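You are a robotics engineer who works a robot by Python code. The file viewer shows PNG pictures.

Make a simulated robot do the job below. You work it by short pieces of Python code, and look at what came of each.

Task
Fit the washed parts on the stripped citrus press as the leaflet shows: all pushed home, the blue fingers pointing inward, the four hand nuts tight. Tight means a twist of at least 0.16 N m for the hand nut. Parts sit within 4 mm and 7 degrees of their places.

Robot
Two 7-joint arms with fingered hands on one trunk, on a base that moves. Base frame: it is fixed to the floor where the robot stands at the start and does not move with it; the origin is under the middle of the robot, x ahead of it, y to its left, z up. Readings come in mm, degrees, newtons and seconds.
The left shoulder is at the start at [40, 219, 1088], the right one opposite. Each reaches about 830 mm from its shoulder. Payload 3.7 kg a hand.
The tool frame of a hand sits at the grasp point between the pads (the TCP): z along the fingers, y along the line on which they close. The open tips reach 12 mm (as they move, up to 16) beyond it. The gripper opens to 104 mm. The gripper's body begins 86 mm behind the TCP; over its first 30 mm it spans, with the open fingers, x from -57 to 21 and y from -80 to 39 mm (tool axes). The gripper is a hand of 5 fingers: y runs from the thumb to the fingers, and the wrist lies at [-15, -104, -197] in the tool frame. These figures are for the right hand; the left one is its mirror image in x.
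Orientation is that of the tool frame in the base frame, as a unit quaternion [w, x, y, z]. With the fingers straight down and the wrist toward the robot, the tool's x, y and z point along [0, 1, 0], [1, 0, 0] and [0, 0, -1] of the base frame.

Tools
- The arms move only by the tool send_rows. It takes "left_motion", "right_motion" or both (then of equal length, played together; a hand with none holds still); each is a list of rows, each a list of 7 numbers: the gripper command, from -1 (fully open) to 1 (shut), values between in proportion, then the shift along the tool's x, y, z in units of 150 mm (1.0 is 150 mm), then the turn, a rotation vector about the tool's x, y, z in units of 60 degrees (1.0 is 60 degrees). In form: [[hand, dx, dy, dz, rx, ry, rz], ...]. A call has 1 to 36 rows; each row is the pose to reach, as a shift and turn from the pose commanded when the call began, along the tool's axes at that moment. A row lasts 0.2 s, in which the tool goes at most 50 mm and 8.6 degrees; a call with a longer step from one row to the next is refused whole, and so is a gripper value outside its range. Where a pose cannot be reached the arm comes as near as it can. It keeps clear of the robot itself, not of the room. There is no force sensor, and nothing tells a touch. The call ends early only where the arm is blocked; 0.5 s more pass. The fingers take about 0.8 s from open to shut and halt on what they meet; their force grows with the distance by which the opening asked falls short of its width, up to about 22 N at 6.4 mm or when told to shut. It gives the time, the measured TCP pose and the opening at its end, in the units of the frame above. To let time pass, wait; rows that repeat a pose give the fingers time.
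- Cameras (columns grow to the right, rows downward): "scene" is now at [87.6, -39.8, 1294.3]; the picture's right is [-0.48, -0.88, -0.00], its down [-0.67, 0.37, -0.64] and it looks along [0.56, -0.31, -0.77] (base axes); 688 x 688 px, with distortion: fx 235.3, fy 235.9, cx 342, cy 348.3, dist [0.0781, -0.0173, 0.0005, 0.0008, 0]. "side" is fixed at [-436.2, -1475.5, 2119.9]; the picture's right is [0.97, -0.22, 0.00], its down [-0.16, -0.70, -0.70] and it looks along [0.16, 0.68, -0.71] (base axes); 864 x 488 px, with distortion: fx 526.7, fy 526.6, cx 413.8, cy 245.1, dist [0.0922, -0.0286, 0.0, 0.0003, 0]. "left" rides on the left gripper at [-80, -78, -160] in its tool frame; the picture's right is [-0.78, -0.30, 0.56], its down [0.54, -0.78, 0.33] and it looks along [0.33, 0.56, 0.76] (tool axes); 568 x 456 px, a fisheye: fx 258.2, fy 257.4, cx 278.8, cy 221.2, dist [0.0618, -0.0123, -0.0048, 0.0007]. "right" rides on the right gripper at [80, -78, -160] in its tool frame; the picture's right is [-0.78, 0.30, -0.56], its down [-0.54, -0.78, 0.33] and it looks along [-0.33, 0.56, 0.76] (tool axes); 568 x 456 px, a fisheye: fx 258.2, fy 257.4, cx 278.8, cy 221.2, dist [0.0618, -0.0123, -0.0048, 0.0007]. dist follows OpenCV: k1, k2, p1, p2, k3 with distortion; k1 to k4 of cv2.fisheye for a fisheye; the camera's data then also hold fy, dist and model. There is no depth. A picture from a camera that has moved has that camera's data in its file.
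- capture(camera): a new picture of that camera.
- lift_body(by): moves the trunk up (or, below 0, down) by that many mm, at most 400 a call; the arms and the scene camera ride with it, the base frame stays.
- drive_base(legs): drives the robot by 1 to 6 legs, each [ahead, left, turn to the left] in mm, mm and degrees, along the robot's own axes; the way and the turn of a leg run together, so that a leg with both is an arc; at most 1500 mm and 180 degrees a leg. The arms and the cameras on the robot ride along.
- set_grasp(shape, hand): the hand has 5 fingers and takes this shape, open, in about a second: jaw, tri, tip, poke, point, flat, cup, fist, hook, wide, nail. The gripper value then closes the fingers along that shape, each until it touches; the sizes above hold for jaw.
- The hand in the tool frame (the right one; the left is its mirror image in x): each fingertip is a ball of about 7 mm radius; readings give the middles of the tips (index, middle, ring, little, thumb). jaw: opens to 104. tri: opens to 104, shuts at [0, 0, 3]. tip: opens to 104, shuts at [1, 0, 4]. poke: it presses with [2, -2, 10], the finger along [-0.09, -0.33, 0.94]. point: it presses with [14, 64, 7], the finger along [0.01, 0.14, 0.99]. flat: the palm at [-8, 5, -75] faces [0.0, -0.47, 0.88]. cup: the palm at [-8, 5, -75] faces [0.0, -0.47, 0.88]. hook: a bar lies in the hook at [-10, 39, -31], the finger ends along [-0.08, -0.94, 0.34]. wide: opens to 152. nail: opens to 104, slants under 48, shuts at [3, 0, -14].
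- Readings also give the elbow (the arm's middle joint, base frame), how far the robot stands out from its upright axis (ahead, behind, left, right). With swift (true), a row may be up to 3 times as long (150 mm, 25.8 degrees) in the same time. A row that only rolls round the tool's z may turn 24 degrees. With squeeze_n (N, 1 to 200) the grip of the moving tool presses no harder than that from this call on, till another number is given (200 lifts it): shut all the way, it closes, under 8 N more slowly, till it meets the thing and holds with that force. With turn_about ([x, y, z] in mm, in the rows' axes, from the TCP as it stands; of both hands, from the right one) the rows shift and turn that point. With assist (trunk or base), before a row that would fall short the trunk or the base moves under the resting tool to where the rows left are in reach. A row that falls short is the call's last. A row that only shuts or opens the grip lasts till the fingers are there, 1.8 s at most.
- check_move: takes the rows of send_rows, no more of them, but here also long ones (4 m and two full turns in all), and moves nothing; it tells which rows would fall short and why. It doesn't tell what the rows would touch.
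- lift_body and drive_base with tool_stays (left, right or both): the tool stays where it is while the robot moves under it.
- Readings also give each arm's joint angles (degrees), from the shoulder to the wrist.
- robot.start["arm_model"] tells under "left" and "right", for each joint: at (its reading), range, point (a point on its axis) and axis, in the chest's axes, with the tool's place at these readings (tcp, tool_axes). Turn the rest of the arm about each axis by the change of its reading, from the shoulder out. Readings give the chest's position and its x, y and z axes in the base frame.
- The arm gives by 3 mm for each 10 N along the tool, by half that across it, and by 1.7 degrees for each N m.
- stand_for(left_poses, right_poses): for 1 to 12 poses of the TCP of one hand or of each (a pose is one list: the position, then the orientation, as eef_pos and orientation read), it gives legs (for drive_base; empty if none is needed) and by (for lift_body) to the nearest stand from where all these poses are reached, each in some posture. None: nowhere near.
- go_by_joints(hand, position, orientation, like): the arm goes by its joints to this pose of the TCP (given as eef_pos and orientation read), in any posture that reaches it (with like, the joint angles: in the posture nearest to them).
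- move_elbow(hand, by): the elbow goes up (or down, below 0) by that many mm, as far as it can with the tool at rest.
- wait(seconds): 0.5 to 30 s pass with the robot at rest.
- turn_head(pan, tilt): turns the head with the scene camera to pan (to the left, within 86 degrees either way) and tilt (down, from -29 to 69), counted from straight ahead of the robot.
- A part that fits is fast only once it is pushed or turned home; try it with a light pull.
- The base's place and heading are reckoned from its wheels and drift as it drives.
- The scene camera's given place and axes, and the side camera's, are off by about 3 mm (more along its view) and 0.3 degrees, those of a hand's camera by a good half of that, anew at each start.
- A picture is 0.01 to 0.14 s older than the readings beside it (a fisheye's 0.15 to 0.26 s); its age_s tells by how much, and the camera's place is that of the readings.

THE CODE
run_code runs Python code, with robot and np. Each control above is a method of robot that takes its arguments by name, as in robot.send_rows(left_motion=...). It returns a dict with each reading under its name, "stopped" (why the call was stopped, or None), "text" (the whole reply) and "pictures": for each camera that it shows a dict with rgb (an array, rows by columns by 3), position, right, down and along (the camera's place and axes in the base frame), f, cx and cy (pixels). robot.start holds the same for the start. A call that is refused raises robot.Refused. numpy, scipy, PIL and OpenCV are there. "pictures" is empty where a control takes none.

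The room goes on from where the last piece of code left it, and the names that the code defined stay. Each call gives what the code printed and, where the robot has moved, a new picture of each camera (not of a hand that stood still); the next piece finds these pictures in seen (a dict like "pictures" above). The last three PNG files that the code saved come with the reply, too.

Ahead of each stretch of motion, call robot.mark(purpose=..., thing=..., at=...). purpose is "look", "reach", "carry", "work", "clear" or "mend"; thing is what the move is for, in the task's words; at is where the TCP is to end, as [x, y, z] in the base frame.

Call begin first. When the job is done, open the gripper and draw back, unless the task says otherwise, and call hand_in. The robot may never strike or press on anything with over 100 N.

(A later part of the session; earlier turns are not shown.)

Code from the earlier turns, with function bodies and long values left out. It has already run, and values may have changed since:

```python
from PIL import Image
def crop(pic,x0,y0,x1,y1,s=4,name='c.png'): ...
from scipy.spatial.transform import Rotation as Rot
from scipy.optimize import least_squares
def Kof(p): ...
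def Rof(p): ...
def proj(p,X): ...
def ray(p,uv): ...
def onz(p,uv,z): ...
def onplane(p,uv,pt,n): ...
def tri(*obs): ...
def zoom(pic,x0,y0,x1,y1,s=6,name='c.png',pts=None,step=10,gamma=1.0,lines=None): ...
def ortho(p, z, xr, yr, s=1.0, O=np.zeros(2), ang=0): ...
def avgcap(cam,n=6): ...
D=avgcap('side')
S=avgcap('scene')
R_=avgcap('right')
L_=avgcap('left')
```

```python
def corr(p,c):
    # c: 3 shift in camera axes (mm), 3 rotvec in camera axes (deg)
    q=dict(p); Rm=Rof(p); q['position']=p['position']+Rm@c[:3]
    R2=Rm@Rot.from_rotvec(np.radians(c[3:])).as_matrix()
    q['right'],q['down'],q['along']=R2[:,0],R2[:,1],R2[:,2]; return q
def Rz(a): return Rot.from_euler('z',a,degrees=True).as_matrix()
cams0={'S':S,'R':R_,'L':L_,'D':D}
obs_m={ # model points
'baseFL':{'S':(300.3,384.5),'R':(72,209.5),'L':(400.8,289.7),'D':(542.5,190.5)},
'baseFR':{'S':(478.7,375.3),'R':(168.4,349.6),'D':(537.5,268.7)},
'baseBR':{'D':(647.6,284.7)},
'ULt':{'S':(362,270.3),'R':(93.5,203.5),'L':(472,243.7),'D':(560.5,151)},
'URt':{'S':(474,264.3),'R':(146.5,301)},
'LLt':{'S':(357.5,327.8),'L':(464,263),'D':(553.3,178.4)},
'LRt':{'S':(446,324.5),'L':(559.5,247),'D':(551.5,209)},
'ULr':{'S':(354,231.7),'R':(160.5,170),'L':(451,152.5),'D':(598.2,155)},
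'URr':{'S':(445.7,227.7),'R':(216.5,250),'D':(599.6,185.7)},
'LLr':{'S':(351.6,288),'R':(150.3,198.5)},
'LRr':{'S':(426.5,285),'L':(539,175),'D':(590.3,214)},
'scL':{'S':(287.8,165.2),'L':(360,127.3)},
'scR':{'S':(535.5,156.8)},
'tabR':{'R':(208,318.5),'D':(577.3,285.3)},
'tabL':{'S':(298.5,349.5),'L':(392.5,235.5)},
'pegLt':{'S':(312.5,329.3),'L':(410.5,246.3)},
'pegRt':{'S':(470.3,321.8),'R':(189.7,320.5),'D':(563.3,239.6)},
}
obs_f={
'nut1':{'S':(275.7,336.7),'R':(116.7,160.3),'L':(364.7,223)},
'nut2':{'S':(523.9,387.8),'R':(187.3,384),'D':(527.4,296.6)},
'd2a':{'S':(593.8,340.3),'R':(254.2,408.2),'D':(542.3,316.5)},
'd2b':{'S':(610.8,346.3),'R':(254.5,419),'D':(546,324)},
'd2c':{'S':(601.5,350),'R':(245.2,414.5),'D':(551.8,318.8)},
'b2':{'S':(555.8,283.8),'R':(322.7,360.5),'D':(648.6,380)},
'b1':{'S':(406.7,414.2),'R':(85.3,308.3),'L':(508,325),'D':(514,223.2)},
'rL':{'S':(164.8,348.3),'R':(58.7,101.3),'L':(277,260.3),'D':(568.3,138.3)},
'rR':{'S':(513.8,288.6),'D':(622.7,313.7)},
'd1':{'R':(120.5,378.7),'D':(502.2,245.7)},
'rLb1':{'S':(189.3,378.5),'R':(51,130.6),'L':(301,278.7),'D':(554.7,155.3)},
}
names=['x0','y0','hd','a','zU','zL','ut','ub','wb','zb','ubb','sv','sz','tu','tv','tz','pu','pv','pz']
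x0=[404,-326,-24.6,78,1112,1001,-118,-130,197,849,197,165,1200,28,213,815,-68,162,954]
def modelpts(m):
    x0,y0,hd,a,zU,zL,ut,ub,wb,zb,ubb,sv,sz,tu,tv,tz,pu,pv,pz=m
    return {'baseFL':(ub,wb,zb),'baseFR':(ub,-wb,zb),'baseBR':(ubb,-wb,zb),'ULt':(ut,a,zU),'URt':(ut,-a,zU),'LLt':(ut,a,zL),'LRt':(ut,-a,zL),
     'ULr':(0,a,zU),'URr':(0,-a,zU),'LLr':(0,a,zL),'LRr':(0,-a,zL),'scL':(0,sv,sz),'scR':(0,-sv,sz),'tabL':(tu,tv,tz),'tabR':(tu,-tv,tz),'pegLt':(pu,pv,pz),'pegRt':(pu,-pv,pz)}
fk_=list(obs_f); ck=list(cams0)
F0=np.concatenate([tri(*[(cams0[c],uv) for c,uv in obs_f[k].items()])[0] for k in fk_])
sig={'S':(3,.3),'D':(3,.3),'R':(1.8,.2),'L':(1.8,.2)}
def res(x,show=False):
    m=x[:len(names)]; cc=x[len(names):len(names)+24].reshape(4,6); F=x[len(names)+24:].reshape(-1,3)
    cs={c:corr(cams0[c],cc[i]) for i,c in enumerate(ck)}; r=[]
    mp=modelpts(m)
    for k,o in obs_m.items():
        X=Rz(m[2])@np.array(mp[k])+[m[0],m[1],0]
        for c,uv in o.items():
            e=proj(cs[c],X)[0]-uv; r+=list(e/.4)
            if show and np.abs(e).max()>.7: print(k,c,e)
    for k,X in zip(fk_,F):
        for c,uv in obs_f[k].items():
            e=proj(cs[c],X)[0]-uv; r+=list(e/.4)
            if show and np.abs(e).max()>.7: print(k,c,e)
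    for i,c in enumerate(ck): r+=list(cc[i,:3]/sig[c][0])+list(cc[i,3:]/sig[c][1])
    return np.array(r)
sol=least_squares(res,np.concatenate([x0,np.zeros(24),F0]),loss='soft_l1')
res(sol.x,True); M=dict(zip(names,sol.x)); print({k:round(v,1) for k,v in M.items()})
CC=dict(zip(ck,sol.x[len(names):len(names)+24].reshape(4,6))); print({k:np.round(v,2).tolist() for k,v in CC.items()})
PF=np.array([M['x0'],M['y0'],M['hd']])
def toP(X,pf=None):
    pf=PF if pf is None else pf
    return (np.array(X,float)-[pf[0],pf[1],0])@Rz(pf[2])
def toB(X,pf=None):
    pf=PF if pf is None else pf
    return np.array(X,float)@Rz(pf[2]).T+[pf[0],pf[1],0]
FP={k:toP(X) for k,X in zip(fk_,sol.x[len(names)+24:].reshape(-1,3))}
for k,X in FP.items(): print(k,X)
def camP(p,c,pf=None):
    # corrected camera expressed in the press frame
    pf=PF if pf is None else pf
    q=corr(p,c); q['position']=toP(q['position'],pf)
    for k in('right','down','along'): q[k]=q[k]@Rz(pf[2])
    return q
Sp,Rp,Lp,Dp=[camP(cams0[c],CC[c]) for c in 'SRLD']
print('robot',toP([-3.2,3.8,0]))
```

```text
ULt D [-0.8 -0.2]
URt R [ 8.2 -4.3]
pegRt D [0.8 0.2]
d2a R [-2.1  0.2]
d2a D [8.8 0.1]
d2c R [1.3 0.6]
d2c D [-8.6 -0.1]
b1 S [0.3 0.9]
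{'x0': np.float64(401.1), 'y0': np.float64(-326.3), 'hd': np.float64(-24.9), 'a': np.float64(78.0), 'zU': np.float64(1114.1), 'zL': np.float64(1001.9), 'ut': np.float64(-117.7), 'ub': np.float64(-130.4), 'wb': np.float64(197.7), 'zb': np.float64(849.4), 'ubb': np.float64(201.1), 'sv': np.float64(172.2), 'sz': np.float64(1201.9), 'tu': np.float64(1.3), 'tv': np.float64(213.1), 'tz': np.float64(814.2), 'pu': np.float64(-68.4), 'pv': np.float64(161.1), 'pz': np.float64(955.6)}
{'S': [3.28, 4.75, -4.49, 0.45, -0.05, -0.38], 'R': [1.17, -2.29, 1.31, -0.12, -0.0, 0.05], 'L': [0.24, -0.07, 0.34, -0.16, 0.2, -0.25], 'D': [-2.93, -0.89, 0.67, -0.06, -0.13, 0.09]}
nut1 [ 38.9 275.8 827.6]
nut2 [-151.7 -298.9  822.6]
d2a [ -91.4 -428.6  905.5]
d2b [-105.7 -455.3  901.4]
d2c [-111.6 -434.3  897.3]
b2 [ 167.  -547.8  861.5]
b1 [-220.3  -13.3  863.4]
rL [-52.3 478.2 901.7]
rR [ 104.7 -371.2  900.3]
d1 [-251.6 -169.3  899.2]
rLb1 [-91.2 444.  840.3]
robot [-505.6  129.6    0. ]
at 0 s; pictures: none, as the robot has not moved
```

```python
obs_m['URt']['R']=(154.5,297); obs_m['LRt']['R']=(146.5,301)
obs_f['d2a']['D'],obs_f['d2c']['D']=(551.8,318.8),(542.3,316.5)
res_old=res
def res2(x,show=False):
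    r=res_old(x,show); F=dict(zip(fk_,x[len(names)+24:].reshape(-1,3)))
    e=[F['nut1'][2]-F['nut2'][2],F['b1'][2]-F['b2'][2]]+[F[k][2]-F['rL'][2] for k in('rR','d1','d2a','d2b','d2c')]
    return np.concatenate([r,np.array(e)/.3])
sol=least_squares(res2,sol.x,loss='soft_l1')
res2(sol.x,True); M=dict(zip(names,sol.x)); print({k:round(float(v),1) for k,v in M.items()})
CC=dict(zip(ck,sol.x[len(names):len(names)+24].reshape(4,6))); print({k:np.round(v,2).tolist() for k,v in CC.items()})
PF=np.array([M['x0'],M['y0'],M['hd']]); PF0=PF.copy()
FP={k:toP(X) for k,X in zip(fk_,sol.x[len(names)+24:].reshape(-1,3))}
for k,X in FP.items(): print(k,X)
Sp,Rp,Lp,Dp=[camP(cams0[c],CC[c]) for c in 'SRLD']
zc=809.5
print('wall foot',onz(Dp,(671.8,233.5),zc),onz(Dp,(688.5,320),zc),onz(Sp,(485,274.3),zc),onz(Sp,(526.5,272.3),zc))
print('edge',onz(Dp,(476,220),zc),onz(Dp,(447.5,368),zc),onz(Rp,(70,376),zc),onz(Lp,(240,370),zc))
print('base bottom',onplane(Dp,(642,292.8),(0,-M['wb'],0),(0,1,0)),onplane(Dp,(537.3,276.5),(0,-M['wb'],0),(0,1,0)),onplane(Sp,(302.5,393.5),(M['ub'],0,0),(1,0,0)))
print('nut3',onz(Dp,(666.8,285.2),825),'nut4 edge',onz(Dp,(664.8,255),825))
print('housing side bottom',onz(Dp,(581.5,272),M['zb']),onz(Dp,(646.5,280),M['zb']))
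print('lid',[onplane(Dp,uv,(0,-197,0),(0,1,0)) for uv in [(608,181),(696,190.5),(702.5,177),(612.5,168)]])
print('wall top',onplane(Sp,(590,113),(320,0,0),(1,0,0)),onplane(Sp,(250,122),(320,0,0),(1,0,0)))
Image.fromarray(ortho(Sp,849,(-380,0),(20,660),2.2)).save('a.png')
Image.fromarray(ortho(Lp,849,(-380,60),(-260,400),2.2)).save('b.png')
Image.fromarray(ortho(Rp,849,(-380,60),(-260,400),2.2)).save('c.png')
```

```text
ULt D [-0.8 -0.2]
pegRt D [0.8 0.2]
d2b D [-0.8  0.3]
d2c R [0.1 0.8]
b1 S [0.2 1.1]
{'x0': 401.3, 'y0': -326.4, 'hd': -24.8, 'a': 78.1, 'zU': 1113.8, 'zL': 1001.6, 'ut': -117.6, 'ub': -130.6, 'wb': 197.9, 'zb': 849.1, 'ubb': 201.1, 'sv': 172.4, 'sz': 1201.8, 'tu': 1.2, 'tv': 213.2, 'tz': 813.9, 'pu': -68.5, 'pv': 161.3, 'pz': 955.3}
{'S': [3.0, 4.95, -4.61, 0.45, -0.03, -0.4], 'R': [1.12, -1.99, 1.07, -0.11, 0.03, 0.07], 'L': [0.22, -0.12, 0.39, -0.16, 0.18, -0.26], 'D': [-2.36, -0.68, 0.7, -0.06, -0.15, 0.09]}
nut1 [ 40.8 277.4 823.4]
nut2 [-152.1 -298.7  823.4]
d2a [ -88.3 -434.8  901. ]
d2b [-106.1 -455.9  901. ]
d2c [-114.9 -429.9  901. ]
b2 [ 166.6 -548.1  861.8]
b1 [-220.5  -13.4  861.8]
rL [-52.1 478.9 901. ]
rR [ 104.4 -371.4  900.9]
d1 [-251.7 -169.3  900.9]
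rLb1 [-91.1 444.7 839.4]
wall foot [317.5  99.4 809.5] [ 318.8 -278.2  809.5] [ 313.5 -432.9  809.5] [ 311.4 -576.1  809.5]
edge [-354.3   32.2  809.5] [-355.9 -595.   809.5] [-355.3 -107.8  809.5] [-358.8  650.7  809.5]
base bottom [ 196.5 -197.9  809.2] [-124.6 -197.9  809.9] [-130.6  197.8  810. ]
nut3 [ 267.3 -164.3  825. ] nut4 edge [276.3 -29.3 825. ]
housing side bottom [   6.  -185.5  849.1] [ 199.8 -178.   849.1]
lid [array([  -8.3, -197. , 1223.7]), array([ 205.2, -197. , 1225.2]), array([ 204.5, -197. , 1268.8]), array([  -8.2, -197. , 1266.5])]
wall top [ 320.  -477.6 1202.8] [ 320.   277.1 1201.8]
at 0 s; pictures: a.png, b.png, c.png
```

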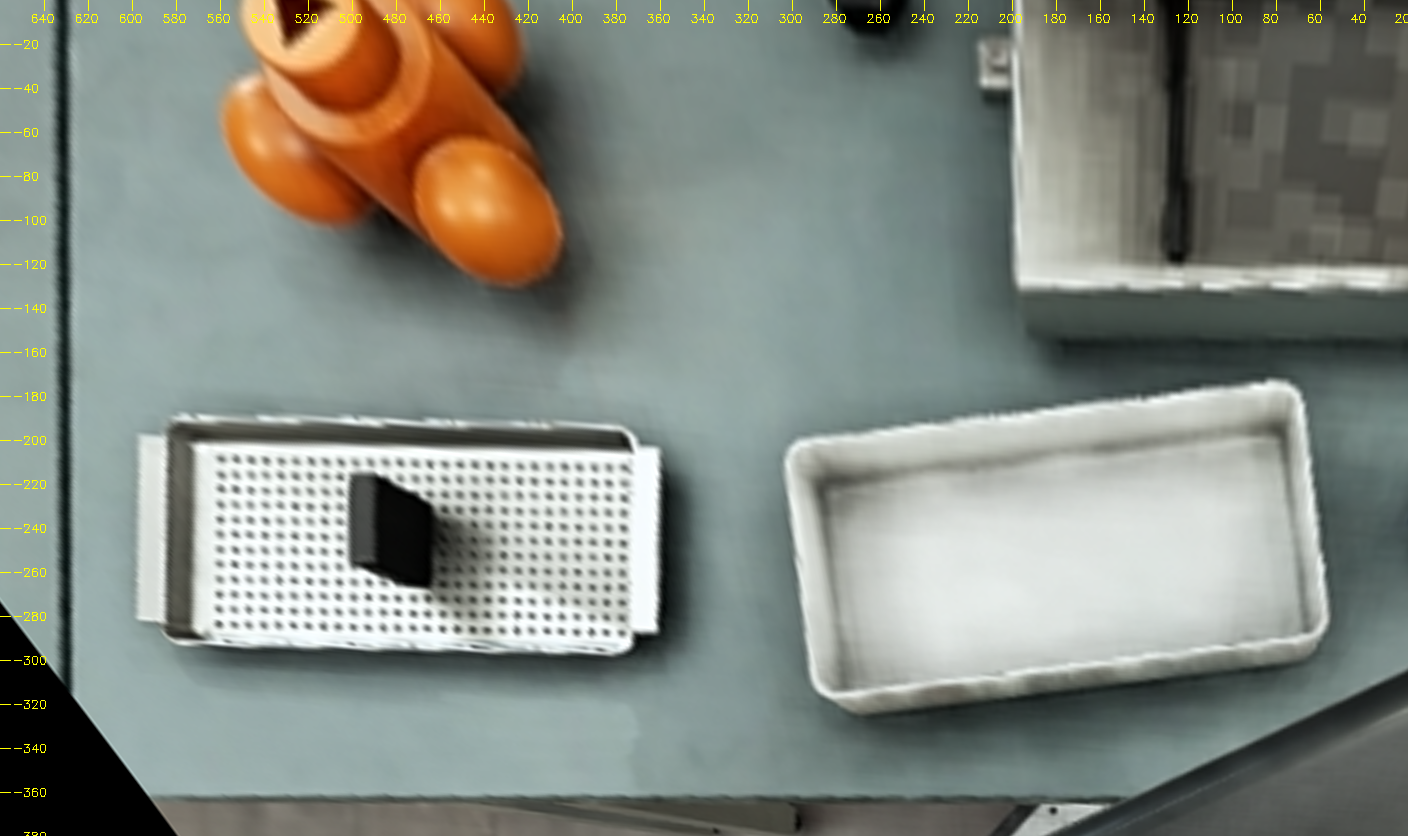

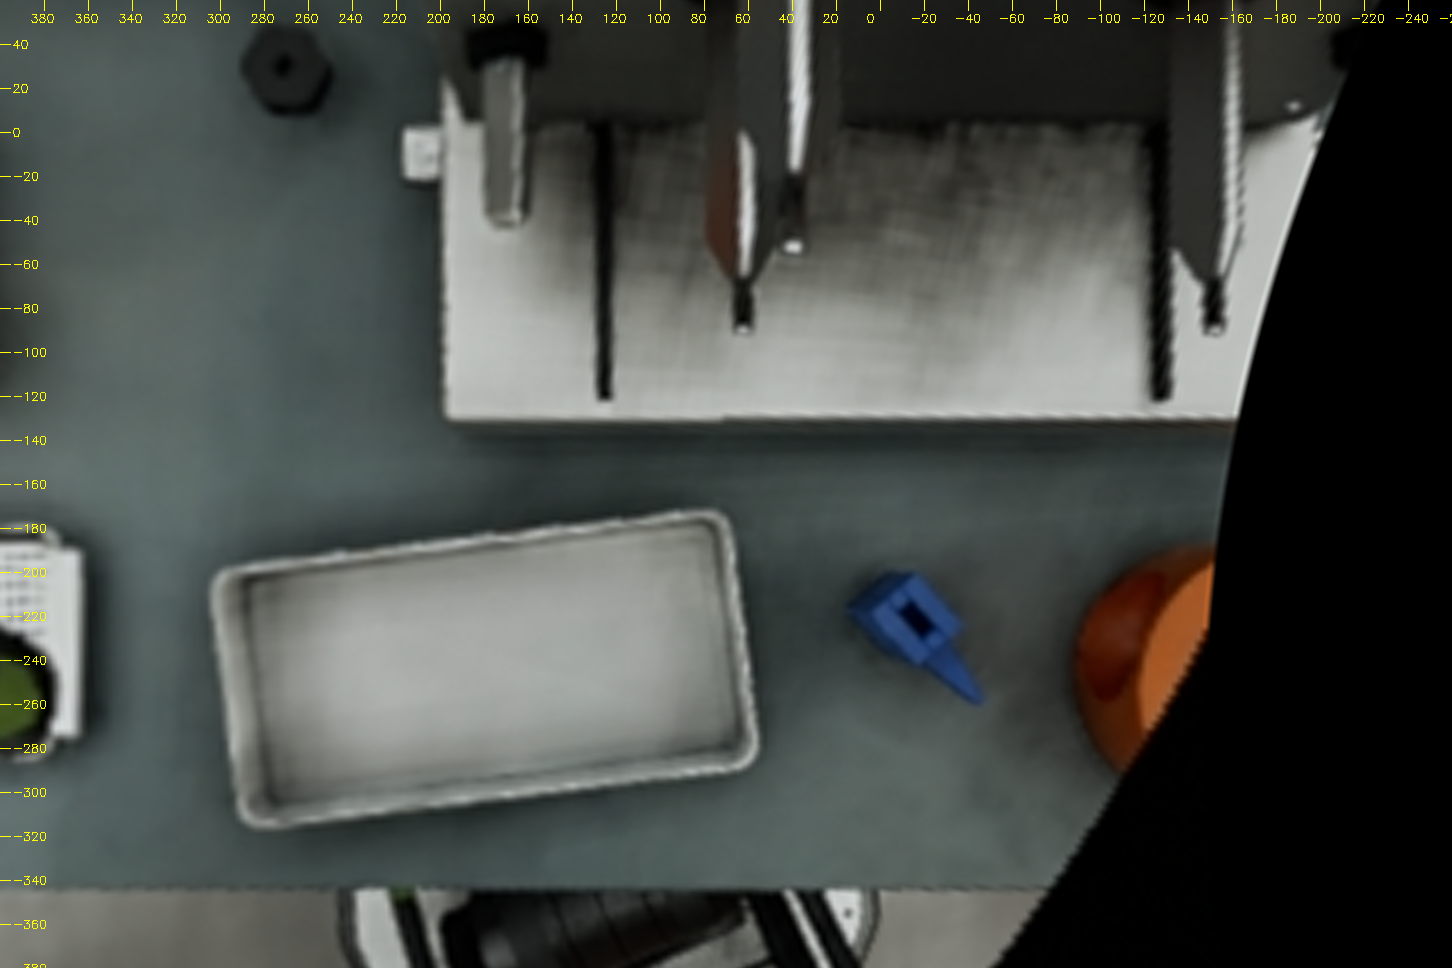

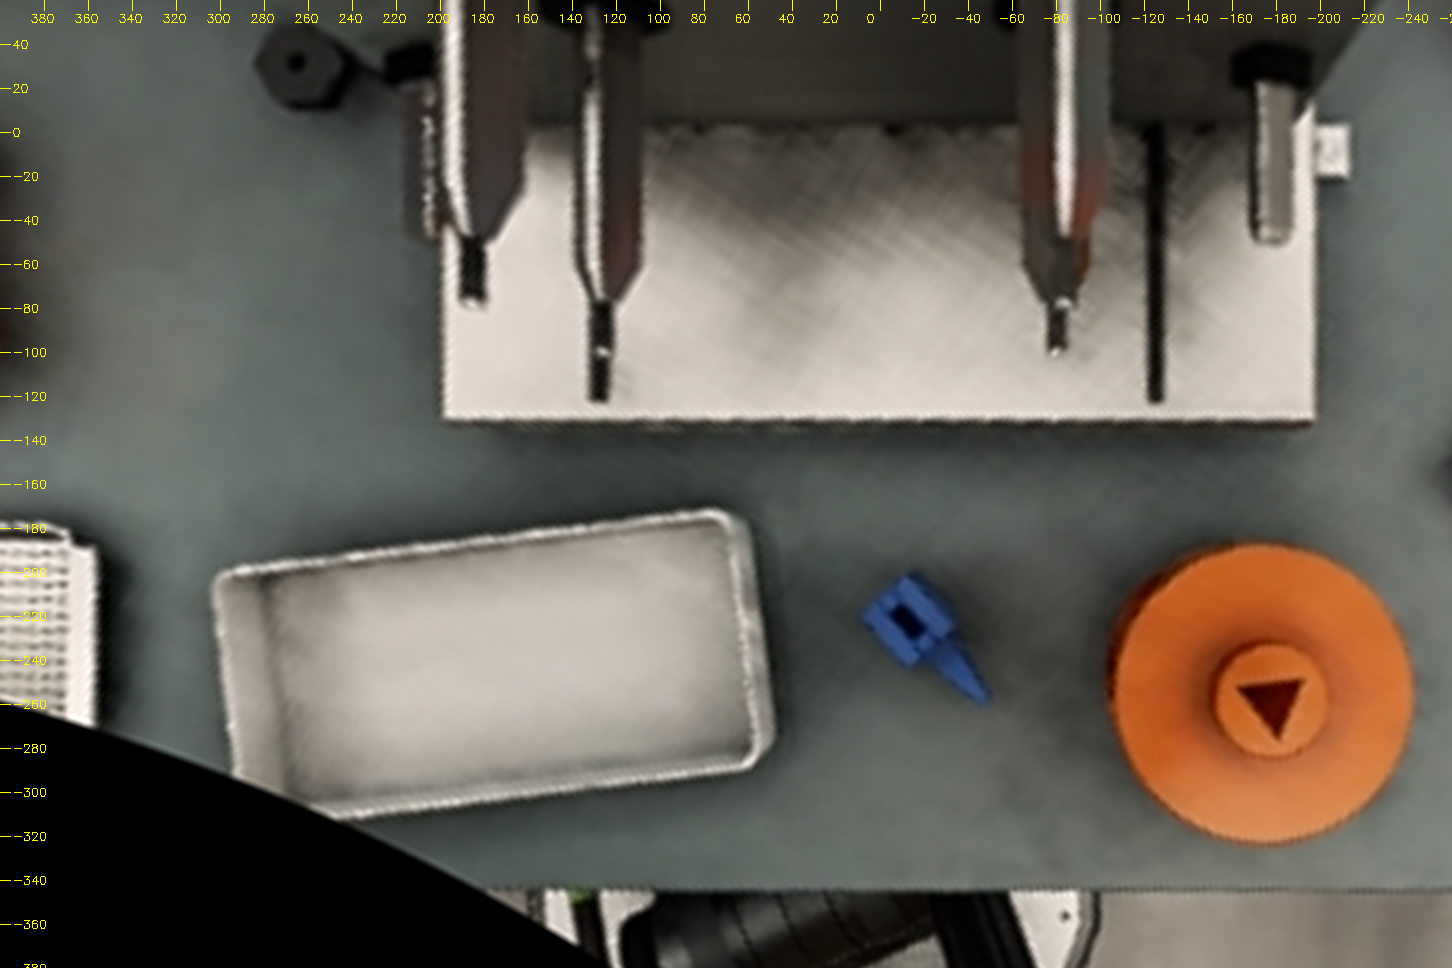

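```python
st=robot.start
def q2R(q): return Rot.from_quat([q[1],q[2],q[3],q[0]]).as_matrix()
def R2q(R):
    q=Rot.from_matrix(R).as_quat(); return [float(q[3]),float(q[0]),float(q[1]),float(q[2])]
AM=st['arm_model']
def fk(h,q):
    m=AM[h]; R=np.eye(3); t=np.zeros(3); pts=[];axs=[]
    for i in range(7):
        p=np.array(m['point'][i]); a=np.array(m['axis'][i]); a=a/np.linalg.norm(a)
        pts.append(R@p+t); axs.append(R@a)
        Ri=Rot.from_rotvec(a*np.radians(q[i]-m['at'][i])).as_matrix()
        t=t+R@(p-Ri@p); R=R@Ri
    return R@np.array(m['tcp'])+t, R@np.array(m['tool_axes']).T, np.array(pts),np.array(axs)
for h in('left','right'):
    p,R,pts,axs=fk(h,np.zeros(7)); print(h,p,'\n',np.round(R,2).tolist(),'\n',pts,'\n',np.round(axs,2).tolist())
Dc=corr(D,CC['D'])
ch=np.array(st['chest position'])
pts=[R_['position'],L_['position'],st['right_eef_pos'],st['left_eef_pos']]+list(fk('right',st['right_joint angles'])[2]+ch)
zoom(Dc,470,0,640,180,8,'a.png',pts=pts,gamma=0.7)
zoom(S,0,0,260,190,4,'b.png',gamma=0.6)
print(robot.check_move.__doc__)
```

```text
left [   4.8  204.6 -830.2] 
 [[0.0, 0.8, -0.6], [1.0, -0.0, -0.0], [-0.0, -0.6, -0.8]] 
 [[  39.9  152.7    0.3]
 [  39.9  221.2    0.1]
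 [  39.9  221.   -95. ]
 [  59.9  220.6 -317. ]
 [  39.9  220.4 -410.7]
 [  39.9  220.  -609.8]
 [  40.   219.9 -664.8]] 
 [[0.0, -1.0, 0.0], [1.0, -0.0, 0.0], [-0.0, 0.0, 1.0], [-0.0, -1.0, 0.0], [-0.0, 0.0, 1.0], [-0.0, -1.0, 0.0], [-0.0, 0.0, 1.0]]
right [   4.6 -203.6 -829.3] 
 [[0.0, 0.8, -0.6], [1.0, -0.0, -0.0], [-0.0, -0.6, -0.8]] 
 [[  39.9 -148.5    0.9]
 [  39.9 -217.1    1. ]
 [  39.9 -217.3  -94.1]
 [  60.  -217.8 -316.1]
 [  39.9 -217.9 -409.8]
 [  40.  -218.3 -608.9]
 [  40.  -218.4 -663.9]] 
 [[0.0, -1.0, 0.0], [-1.0, 0.0, -0.0], [0.0, -0.0, -1.0], [-0.0, -1.0, 0.0], [0.0, -0.0, -1.0], [-0.0, -1.0, 0.0], [0.0, -0.0, -1.0]]
None
at 0 s; pictures: a.png, b.png
```

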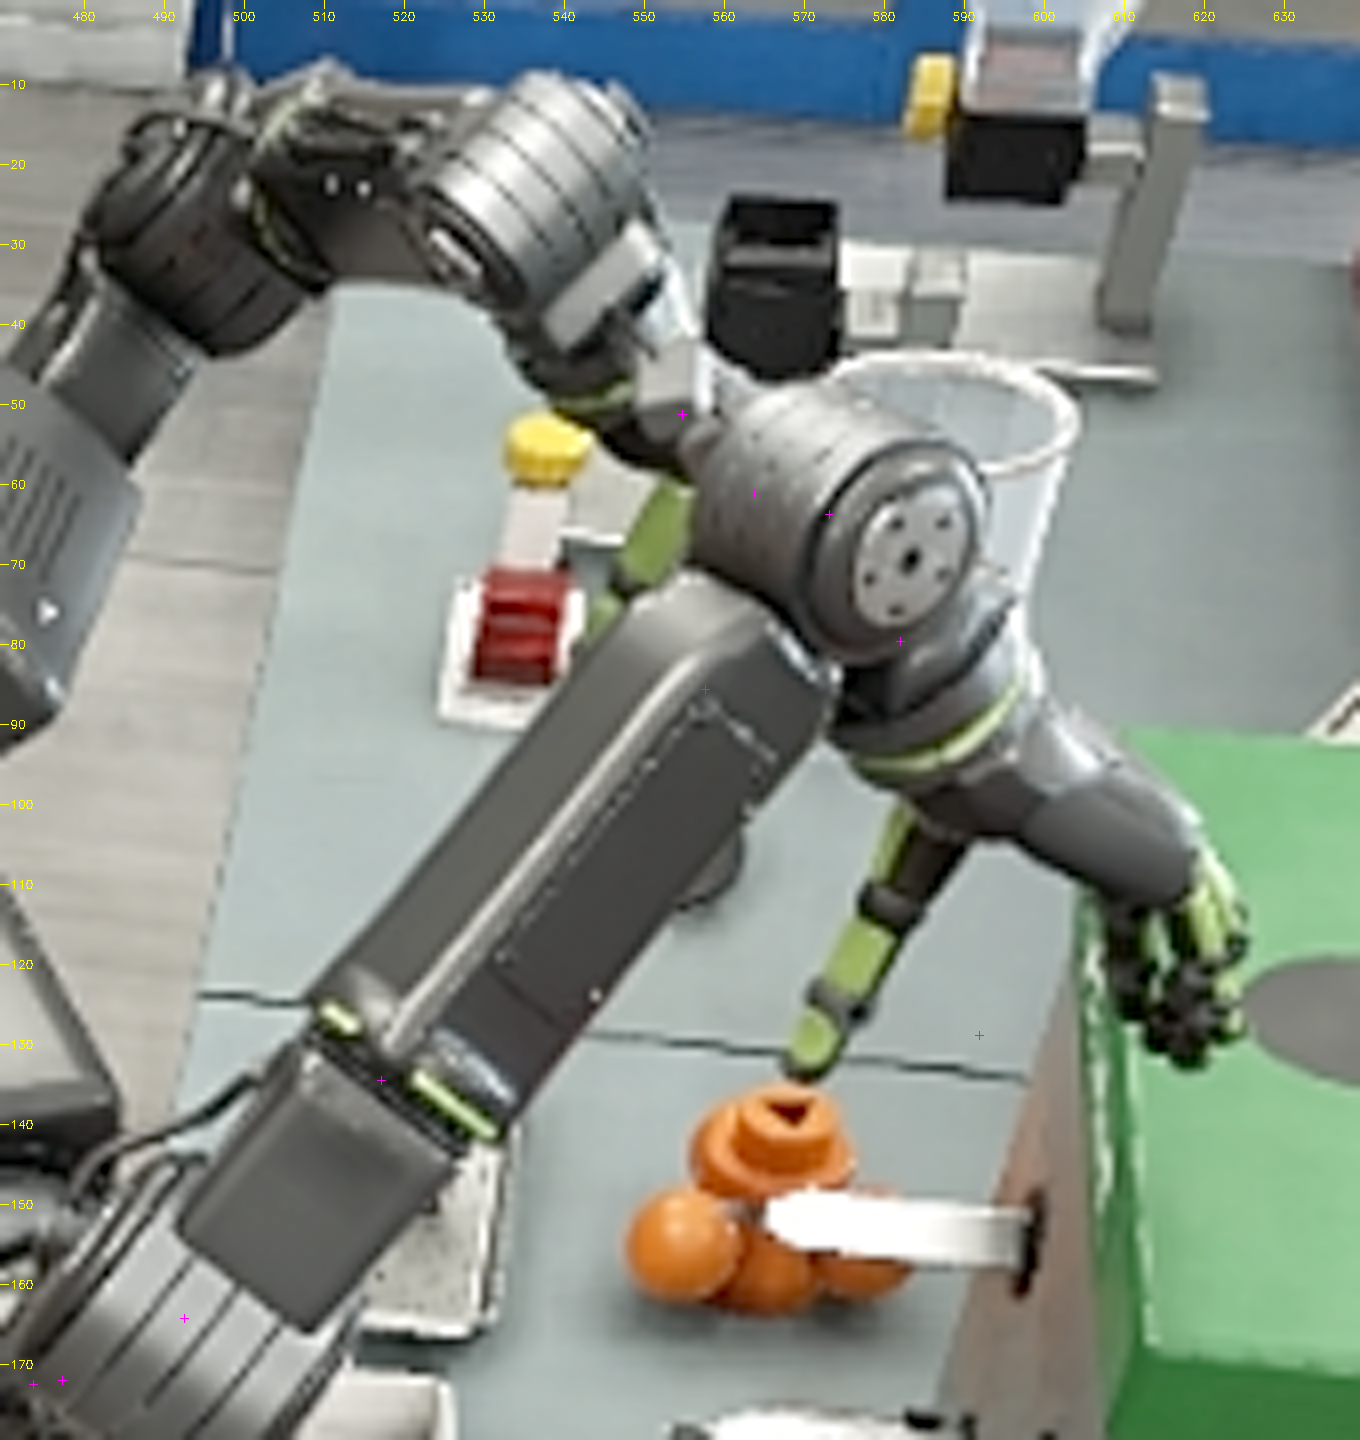

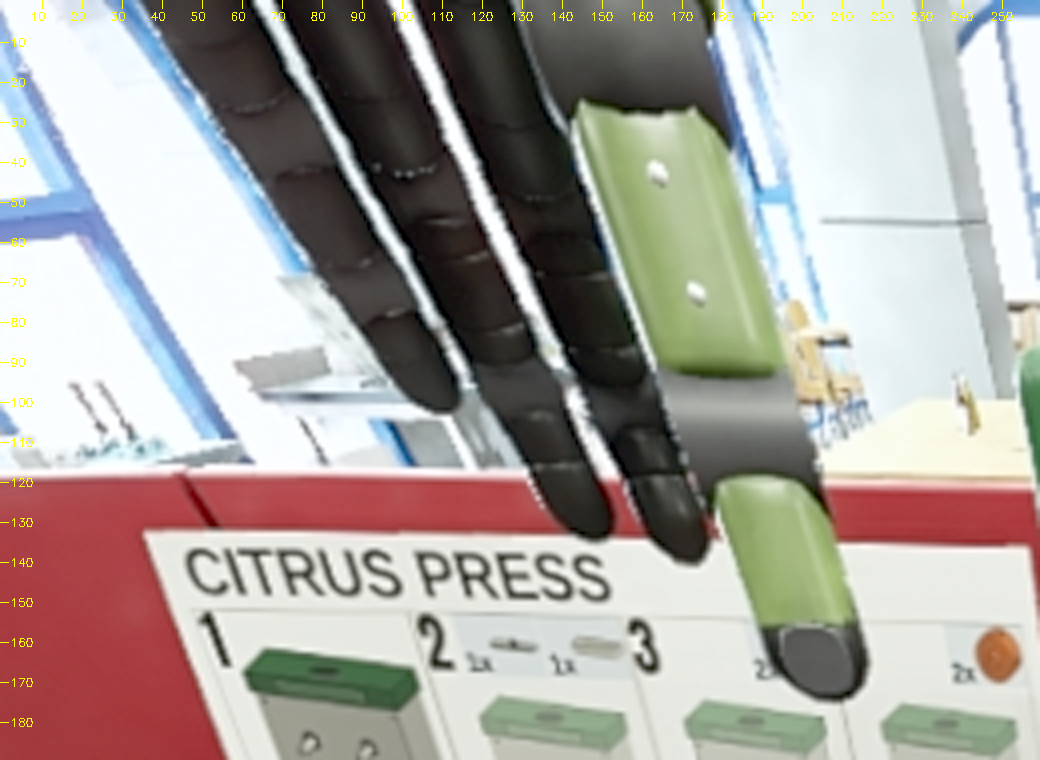

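```python
ZP={}
for h in('left','right'):
    p,R,pts,axs=fk(h,np.zeros(7)); ZP[h]=(p,R,pts,axs,np.array(AM[h]['range']))
def rodr(a,t):
    K=np.array([[0,-a[2],a[1]],[a[2],0,-a[0]],[-a[1],a[0],0]]); return np.eye(3)+np.sin(t)*K+(1-np.cos(t))*K@K
def fk2(h,q):
    p0,R0,P,A,_=ZP[h]; R=np.eye(3); t=np.zeros(3); pts=np.zeros((7,3)); axs=np.zeros((7,3))
    for i in range(7):
        pts[i]=R@P[i]+t; axs[i]=R@A[i]; Ri=rodr(A[i],np.radians(q[i])); t=t+R@(P[i]-Ri@P[i]); R=R@Ri
    return R@p0+t,R@R0,pts,axs
def logR(R): return Rot.from_matrix(R).as_rotvec()
def ik(h,p,R,q0,it=60,null=0.0):
    q=np.array(q0,float); rg=ZP[h][4]; mid=rg.mean(1); half=(rg[:,1]-rg[:,0])/2
    for k in range(it):
        pc,Rc,pts,axs=fk2(h,q); e=np.concatenate([(p-pc)/300,logR(R@Rc.T)])
        J=np.concatenate([np.cross(axs,pc-pts)/300,axs],1).T
        Ji=J.T@np.linalg.inv(J@J.T+1e-4*np.eye(6)); dq=Ji@e
        if null and k<it-8:
            g=-((q-mid)/half)**5; dq+=null*(np.eye(7)-Ji@J)@g
        elif np.abs(e).max()<2e-4: break
        m=np.abs(dq).max()
        if m>.35: dq*=.35/m
        q=np.clip(q+np.degrees(dq),rg[:,0]+1,rg[:,1]-1)
    pc,Rc,_,_=fk2(h,q)
    return q,np.linalg.norm(p-pc)+3*np.degrees(np.linalg.norm(logR(R@Rc.T)))
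def boxd(X,lo,hi):
    d=np.maximum(np.array(lo)-X,X-np.array(hi)); return np.linalg.norm(np.maximum(d,0),axis=-1)+np.minimum(d.max(-1),0)
ENV={'counter':((-356,-2000,770),(320,2000,809.5)),'wall':((316,-2000,700),(350,2000,1203)),'body':((3,-190,849),(201,190,1225)),'lid':((-9,-198,1223),(206,198,1269)),'plate':((-131,-198,809),(201,198,849)),
 'shL':((-118,64,990),(3,92,1130)),'shR':((-118,-92,990),(3,-64,1130)),'leaf':((130,225,809),(316,700,1200))}
def armsph(h,q):
    p,R,pts,axs=fk2(h,q); S_=[]
    for t in np.linspace(0,1,5): S_.append((*(pts[2]+(pts[3]-pts[2])*t),48))
    for s in(-1,1): S_.append((*(pts[3]+s*18*axs[3]),52))
    for t in np.linspace(0.2,0.85,5): S_.append((*(pts[3]+(pts[5]-pts[3])*t),44))
    for s in(-1,1): S_.append((*(pts[5]+s*20*axs[5]),45))
    S_.append((*pts[6],43)); sx=1 if h=='right' else -1
    S_.append((*(p+R@np.array([sx*84,-85,-170])),22))
    return np.array(S_)
def clear(h,q,stn,env=None):
    S_=armsph(h,q); X=S_[:,:3]; r=S_[:,3]
    cs=min((boxd(X[2:],(-75,-137,-230),(102,137,75))-r[2:]).min(),(boxd(X,(-60,-70,75),(110,70,260))-r).min())
    W=X@Rz(stn[2]).T+[stn[0],stn[1],stn[3]]
    ds={k:(boxd(W,*b)-r).min() for k,b in (env or ENV).items()}; k=min(ds,key=ds.get)
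    return round(cs),k,round(ds[k])
def tochest(p,R,stn): return Rz(stn[2]).T@(np.array(p,float)-[stn[0],stn[1],stn[3]]),Rz(stn[2]).T@R
rng=np.random.default_rng(0)
def postures(h,p,R,stn,n=14,env=None):
    pc,Rc=tochest(p,R,stn); rg=ZP[h][4]; out=[]
    for i in range(n):
        q0=np.array([rng.uniform(-20,80),rng.uniform(0,80),rng.uniform(-70,70),rng.uniform(50,120),rng.uniform(-150,150),rng.uniform(-90,90),rng.uniform(-150,150)])
        q,e=ik(h,pc,Rc,q0,50,0.3)
        if e<1.5:
            mg=np.minimum(q-rg[:,0],rg[:,1]-q).min(); c=clear(h,q,stn,env)
            out.append((min(mg,c[0]/2,c[2]/2),q,c))
    out.sort(key=lambda a:-a[0]); return out
def Rdown(yaw=0,tilt=0):
    # z down, y along heading 'yaw' (press frame), then tilted so that z leans toward y by 'tilt'
    return Rz(yaw)@np.array([[0,1,0],[1,0,0],[0,0,-1.]])@Rot.from_euler('x',-tilt,degrees=True).as_matrix()
def Rhor(roll=0):
    # z along +u, y up at roll 0; roll>0 is clockwise as seen from the robot
    return Rdown(0,90)@Rz(roll)
print(np.round(Rhor(0),2))
keys=[('left','tub',(-301,172,826),Rdown(7)),('left','tubP',(-116,0,868),Rdown(0)),('left','sieve',(-228,484,840),Rdown(0,20)),('left','sieveP',(-58,0,910),Rdown(0,20)),
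('left','rotL',(-52,479,880),Rdown(20)),('left','insLL0',(-200,78,1001),Rhor(20)),('left','insLL1',(-75,78,1001),Rhor(20)),
('right','rotR',(104,-371,880),Rdown(-10)),('right','insLR0',(-200,-78,1001),Rhor(-90)),('right','insLR1',(-75,-78,1001),Rhor(-90)),
('left','d1',(-252,-169,895),Rdown(-30)),('right','d1',(-252,-169,895),Rdown(20)),('left','UL0',(-215,78,1114),Rhor(0)),('right','UL0',(-215,78,1114),Rhor(0)),('right','d2',(-103,-440,895),Rdown(-10)),('right','UR0',(-215,-78,1114),Rhor(0)),('left','nut1',(41,277,820),Rdown(0))]
import time
for stn in[(-645,-30,10,1188),(-700,30,0,1148)]:
    print(stn); t=time.time()
    for h,n,p,R in keys:
        o=postures(h,p,R,stn,8)
        print(' ',h,n,*( (round(o[0][0]),np.round(o[0][1]),o[0][2]) if o else ['none']))
    print(time.time()-t)
```

```text
[[ 0.  0.  1.]
 [ 1.  0.  0.]
 [ 0.  1. -0.]]
(-645, -30, 10, 1188)
  left tub 13 [ -2.  11. -21. 131.  -3. -90.  21.] (55, 'counter', 128)
  left tubP 21 [ 59.   7. -73.  85.  26. -81.  61.] (105, 'shL', 42)
  left sieve 49 [ 48.  81. -80.  95.  12.  -6.  71.] (211, 'counter', 107)
  left sieveP 17 [ 55.   6. -69.  86.   4. -72.  62.] (98, 'shL', 34)
  left rotL 50 [ 64.  40. -57.  52.  53. -54.  21.] (179, 'counter', 181)
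  left insLL0 26 [ -6.   9. -30. 111.  19.  25. -41.] (52, 'counter', 54)
  left insLL1 23 [ 20.  11. -40.  87.  44.  32. -53.] (70, 'counter', 46)
  right rotR 31 [ 59.  26.  -7.  36.  17. -60.   4.] (150, 'body', 62)
  right insLR0 4 [-11.  29. -23. 140.  -6. -28. -63.] (70, 'counter', 86)
  right insLR1 26 [  8.  23. -17. 118.  24. -27. -87.] (110, 'shR', 81)
  left d1 16 [ 63.  -7. -85.  95.  32. -81.  58.] (81, 'shR', 147)
  right d1 3 [  6.  40. -16. 141.  28. -91.  32.] (127, 'counter', 137)
  left UL0 17 [  6.  15. -45. 127.  84.  37. -91.] (40, 'counter', 144)
  right UL0 28 [ 32.   5. -75. 110. -92. -82.  70.] (55, 'counter', 65)
  right d2 44 [  4.  66.  -1. 100.  48. -65.  33.] (212, 'counter', 196)
  right UR0 10 [  11.   29.  -55.  134.   86.   67. -103.] (49, 'counter', 101)
  left nut1 none
6.2456440925598145
(-700, 30, 0, 1148)
  left tub 14 [  77.   44. -104.  130. -150.   85.  -78.] (131, 'counter', 128)
  left tubP 21 [ 62.   4. -63.  76.  24. -84.  58.] (104, 'shL', 42)
  left sieve 37 [ -9.  88. -20. 107.  13. -18.  75.] (211, 'counter', 107)
  left sieveP 17 [ 60.   4. -62.  76.   5. -74.  61.] (101, 'shL', 34)
  left rotL 55 [ 68.  48. -62.  59.  53. -60.  32.] (195, 'counter', 181)
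  left insLL0 22 [  5.  13. -37. 111.  64.  29. -86.] (69, 'counter', 44)
  left insLL1 20 [ 27.  12. -41.  86.  65.  34. -73.] (79, 'counter', 41)
  right rotR none
  right insLR0 14 [  9.  31. -21. 130.  29. -31. -82.] (136, 'counter', 86)
  right insLR1 40 [ 28.  26. -26. 103.  48. -26. -99.] (123, 'shR', 81)
  left d1 15 [ 79.  -8. -89.  83.  46. -73.  65.] (97, 'shR', 147)
  right d1 20 [ 27.  40. -21. 124.  42. -90.  21.] (162, 'counter', 157)
  left UL0 21 [ 16.   9. -43. 123. -85. -43.  73.] (61, 'counter', 133)
  right UL0 28 [ 35.   5. -65. 111. -83. -66.  73.] (60, 'counter', 87)
  right d2 59 [ 67.  61. -65.  71.  66. -56.  21.] (200, 'counter', 196)
  right UR0 15 [ 13.  20. -37. 129. -80. -42.  78.] (90, 'counter', 141)
  left nut1 4 [ 75.   4.  -4.   6.   8. -44.  -5.] (122, 'body', 26)
5.507299423217773
at 0 s; pictures: none, as the robot has not moved
```

```python
ST=dict(robot.start); CMD={}; GR={'left':-1.0,'right':-1.0}; LOG=[]
def upd(r):
    global ST
    ST={**ST,**{k:v for k,v in r.items() if k!='pictures'}}; LOG.append(ST)
    if r.get('stopped'): print('STOPPED:',r['stopped'])
    return r
def meas(h): return np.array(ST[h+'_eef_pos'],float),q2R(ST[h+'_orientation'])
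def resync(h=None):
    for k in([h] if h else['left','right']): CMD[k]=meas(k)
resync()
def poseP(h,cmd=False):
    p,R=CMD[h] if cmd else meas(h); return toP(p),Rz(PF[2]).T@R
def stance():
    x,y,hd=ST['robot x, y, heading']; c=toP(ST['chest position']); return np.array([c[0],c[1],hd-PF[2],c[2]])
def show(h=None):
    for k in([h] if h else['left','right']):
        p,R=poseP(k); pc,Rc=poseP(k,True); q=np.array(ST[k+'_joint angles'])
        print(k,'P',p,'err',p-pc,np.round(np.degrees(logR(R@Rc.T)),1),'w',ST[k+'_width'],'q',np.round(q),'elb',toP(ST[k+'_elbow']),clear(k,q,stance()))
    print('stance',stance(),'t',ST['time'])
def mark(purpose,thing,atP): robot.mark(purpose=purpose,thing=thing,at=[float(round(a,1)) for a in toB(atP)])
def leg_to(u,v,hd,s=None):
    s=stance() if s is None else s; phi=hd-s[2]; d=Rz(-s[2]-phi/2)@np.array([u-s[0],v-s[1],0]); k=np.sinc(np.radians(phi)/2/np.pi)
    return [float(d[0]/k),float(d[1]/k),float(phi)]
print(stance(),leg_to(-655,-20,9))
mark('reach','juice tub',(-301,172,826))
r=upd(robot.drive_base(legs=[leg_to(-655,-20,9)])); print(r['text'])
r=upd(robot.lift_body(by=80)); 
r=upd(robot.turn_head(pan=-3,tilt=47)); resync(); show()
```

```text
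[-501.2  125.7   25.  1087.5] [-190.35540320872698, -94.57728541822087, -16.040773741474695]
time: 2.2
left_eef_pos: [124.4, -216.1, 1253.3]
left_orientation: [0.0, 0.798, 0.603, 0.001]
left_width: 103.5
left_shape: jaw
left_fingertips: [[-6.0, 57.9, 2.5], [11.1, 59.2, 3.7], [27.6, 59.9, -0.7], [43.1, 57.4, -18.3], [0.2, -58.9, 2.4]]
left_joint angles: [139.8, 5.7, -76.2, 80.2, 100.5, -106.7, 77.6]
left_elbow: [92.3, 87.6, 1333.6]
right_eef_pos: [-33.5, -528.0, 1320.9]
right_orientation: [-0.001, 0.798, 0.603, 0.002]
right_width: 103.8
right_shape: jaw
right_fingertips: [[6.4, 58.4, 3.2], [-10.8, 58.6, 3.9], [-28.0, 58.7, 0.0], [-43.0, 57.2, -19.4], [-0.5, -58.7, 1.7]]
right_joint angles: [15.4, 130.1, 33.0, 79.9, -54.1, 100.5, -167.6]
right_elbow: [-328.1, -501.7, 1296.8]
trunk travel left (down, up): [-325.0, 146.0]
robot x, y, heading: [-204.8, -66.8, -15.8]
stands out: [432.0, 388.0, 295.0, 532.0]
chest position: [-204.1, -67.9, 1086.5]
chest axes: [[0.9615, -0.2749, 0.0002], [0.2749, 0.9615, 0.0022], [-0.0008, -0.002, 1.0]]
head pan, tilt: [-28.9, 49.9]
left P [-296.3  -17.7 1332.2] err [0. 0. 0.] [0. 0. 0.] w 103.5 q [ 140.    6.  -76.   80.  101. -106.   78.] elb [-454.2  247.8 1413.1] (96, 'lid', 379)
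right P [-309.7 -365.3 1400.9] err [0. 0. 0.] [0. 0. 0.] w 103.8 q [  15.  130.   33.   80.  -54.  101. -168.] elb [-586.7 -469.1 1377. ] (172, 'counter', 430)
stance [-656.6  -19.4    9.1 1167.9] t 5.1
at 5 s; pictures: scene, right, left, side
```

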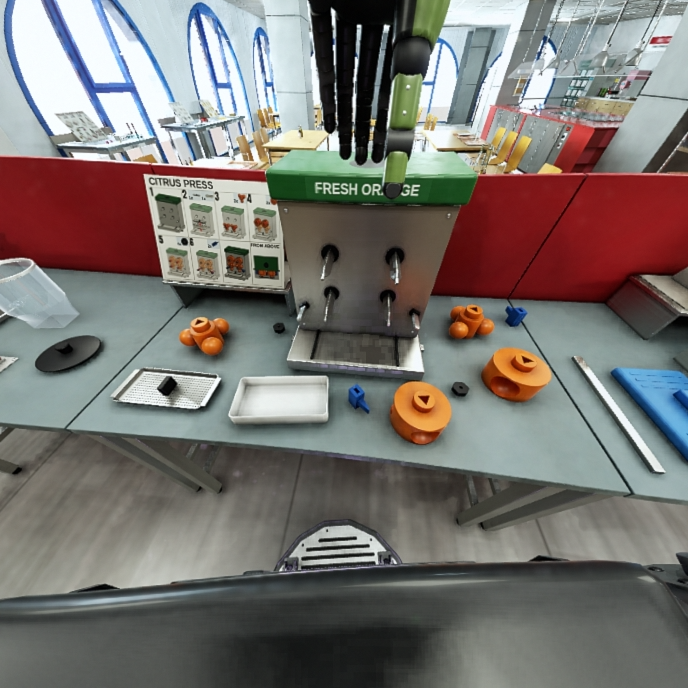

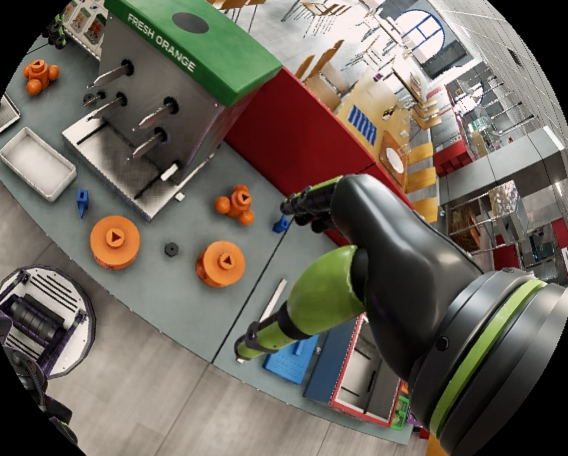

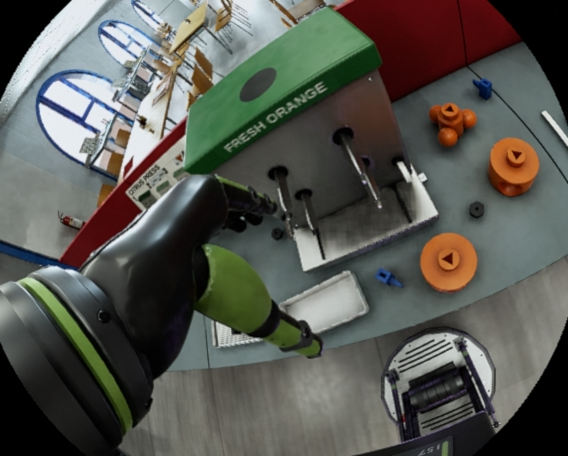

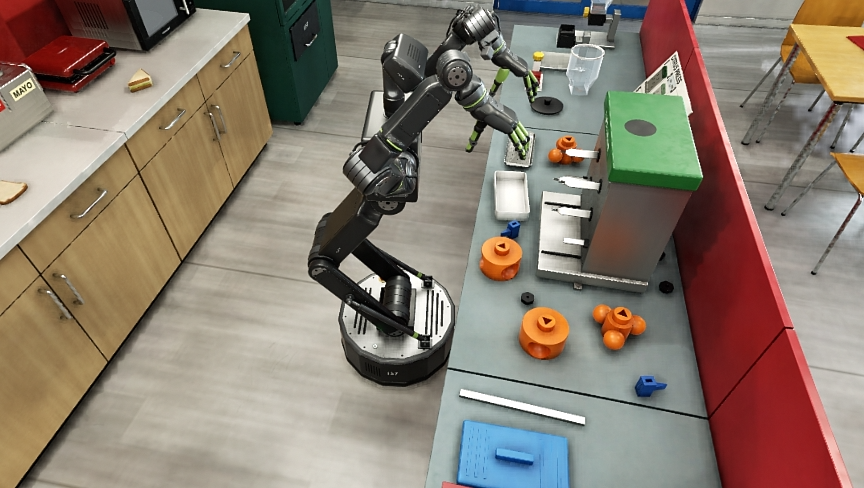

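```python
CK={'scene':'S','right':'R','left':'L','side':'D'}
def cap(cam,n=3):
    p=avgcap(cam,n); return p
def inP(p,cam,pf=None): return camP(p,CC[CK[cam]],PF0 if cam=='side' else pf)
def circ(c,r,ax='u',n=24):
    t=np.linspace(0,2*np.pi,n+1); c=np.array(c,float)
    return c+r*(np.stack([0*t,np.cos(t),np.sin(t)],1) if ax=='u' else np.stack([np.cos(t),np.sin(t),0*t],1))
def seg(a,b,n=12): return np.linspace(np.array(a,float),np.array(b,float),n)
def presslines():
    a,zU,zL,ut=M['a'],M['zU'],M['zL'],M['ut']; L=[]
    for v in(a,-a):
        for z in(zU,zL): L+=[circ((0,v,z),19.5),seg((0,v,z),(ut,v,z),4)]
    w,ub,zb=M['wb'],M['ub'],M['zb']
    L+=[seg((ub,w,zb),(ub,-w,zb)),seg((ub,w,zb),(3,w,zb)),seg((ub,-w,zb),(201,-w,zb)),seg((-356,700,809.5),(-356,-700,809.5),30),seg((316,-300,809.5),(316,-900,809.5))]
    return L
V1={c:cap(c) for c in('scene','left','right')}
fp=list(FP.values())+[np.array(v) for v in modelpts([M[k] for k in names]).values()]
zoom(inP(V1['scene'],'scene'),260,190,560,450,4.5,'a.png',pts=fp,lines=presslines())
zoom(inP(V1['left'],'left'),255,70,550,300,4.5,'b.png',pts=fp,lines=presslines())
zoom(inP(V1['right'],'right'),0,40,300,300,4.5,'c.png',pts=fp,lines=presslines())
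```

```text
at 5 s; pictures: a.png, b.png, c.png
```

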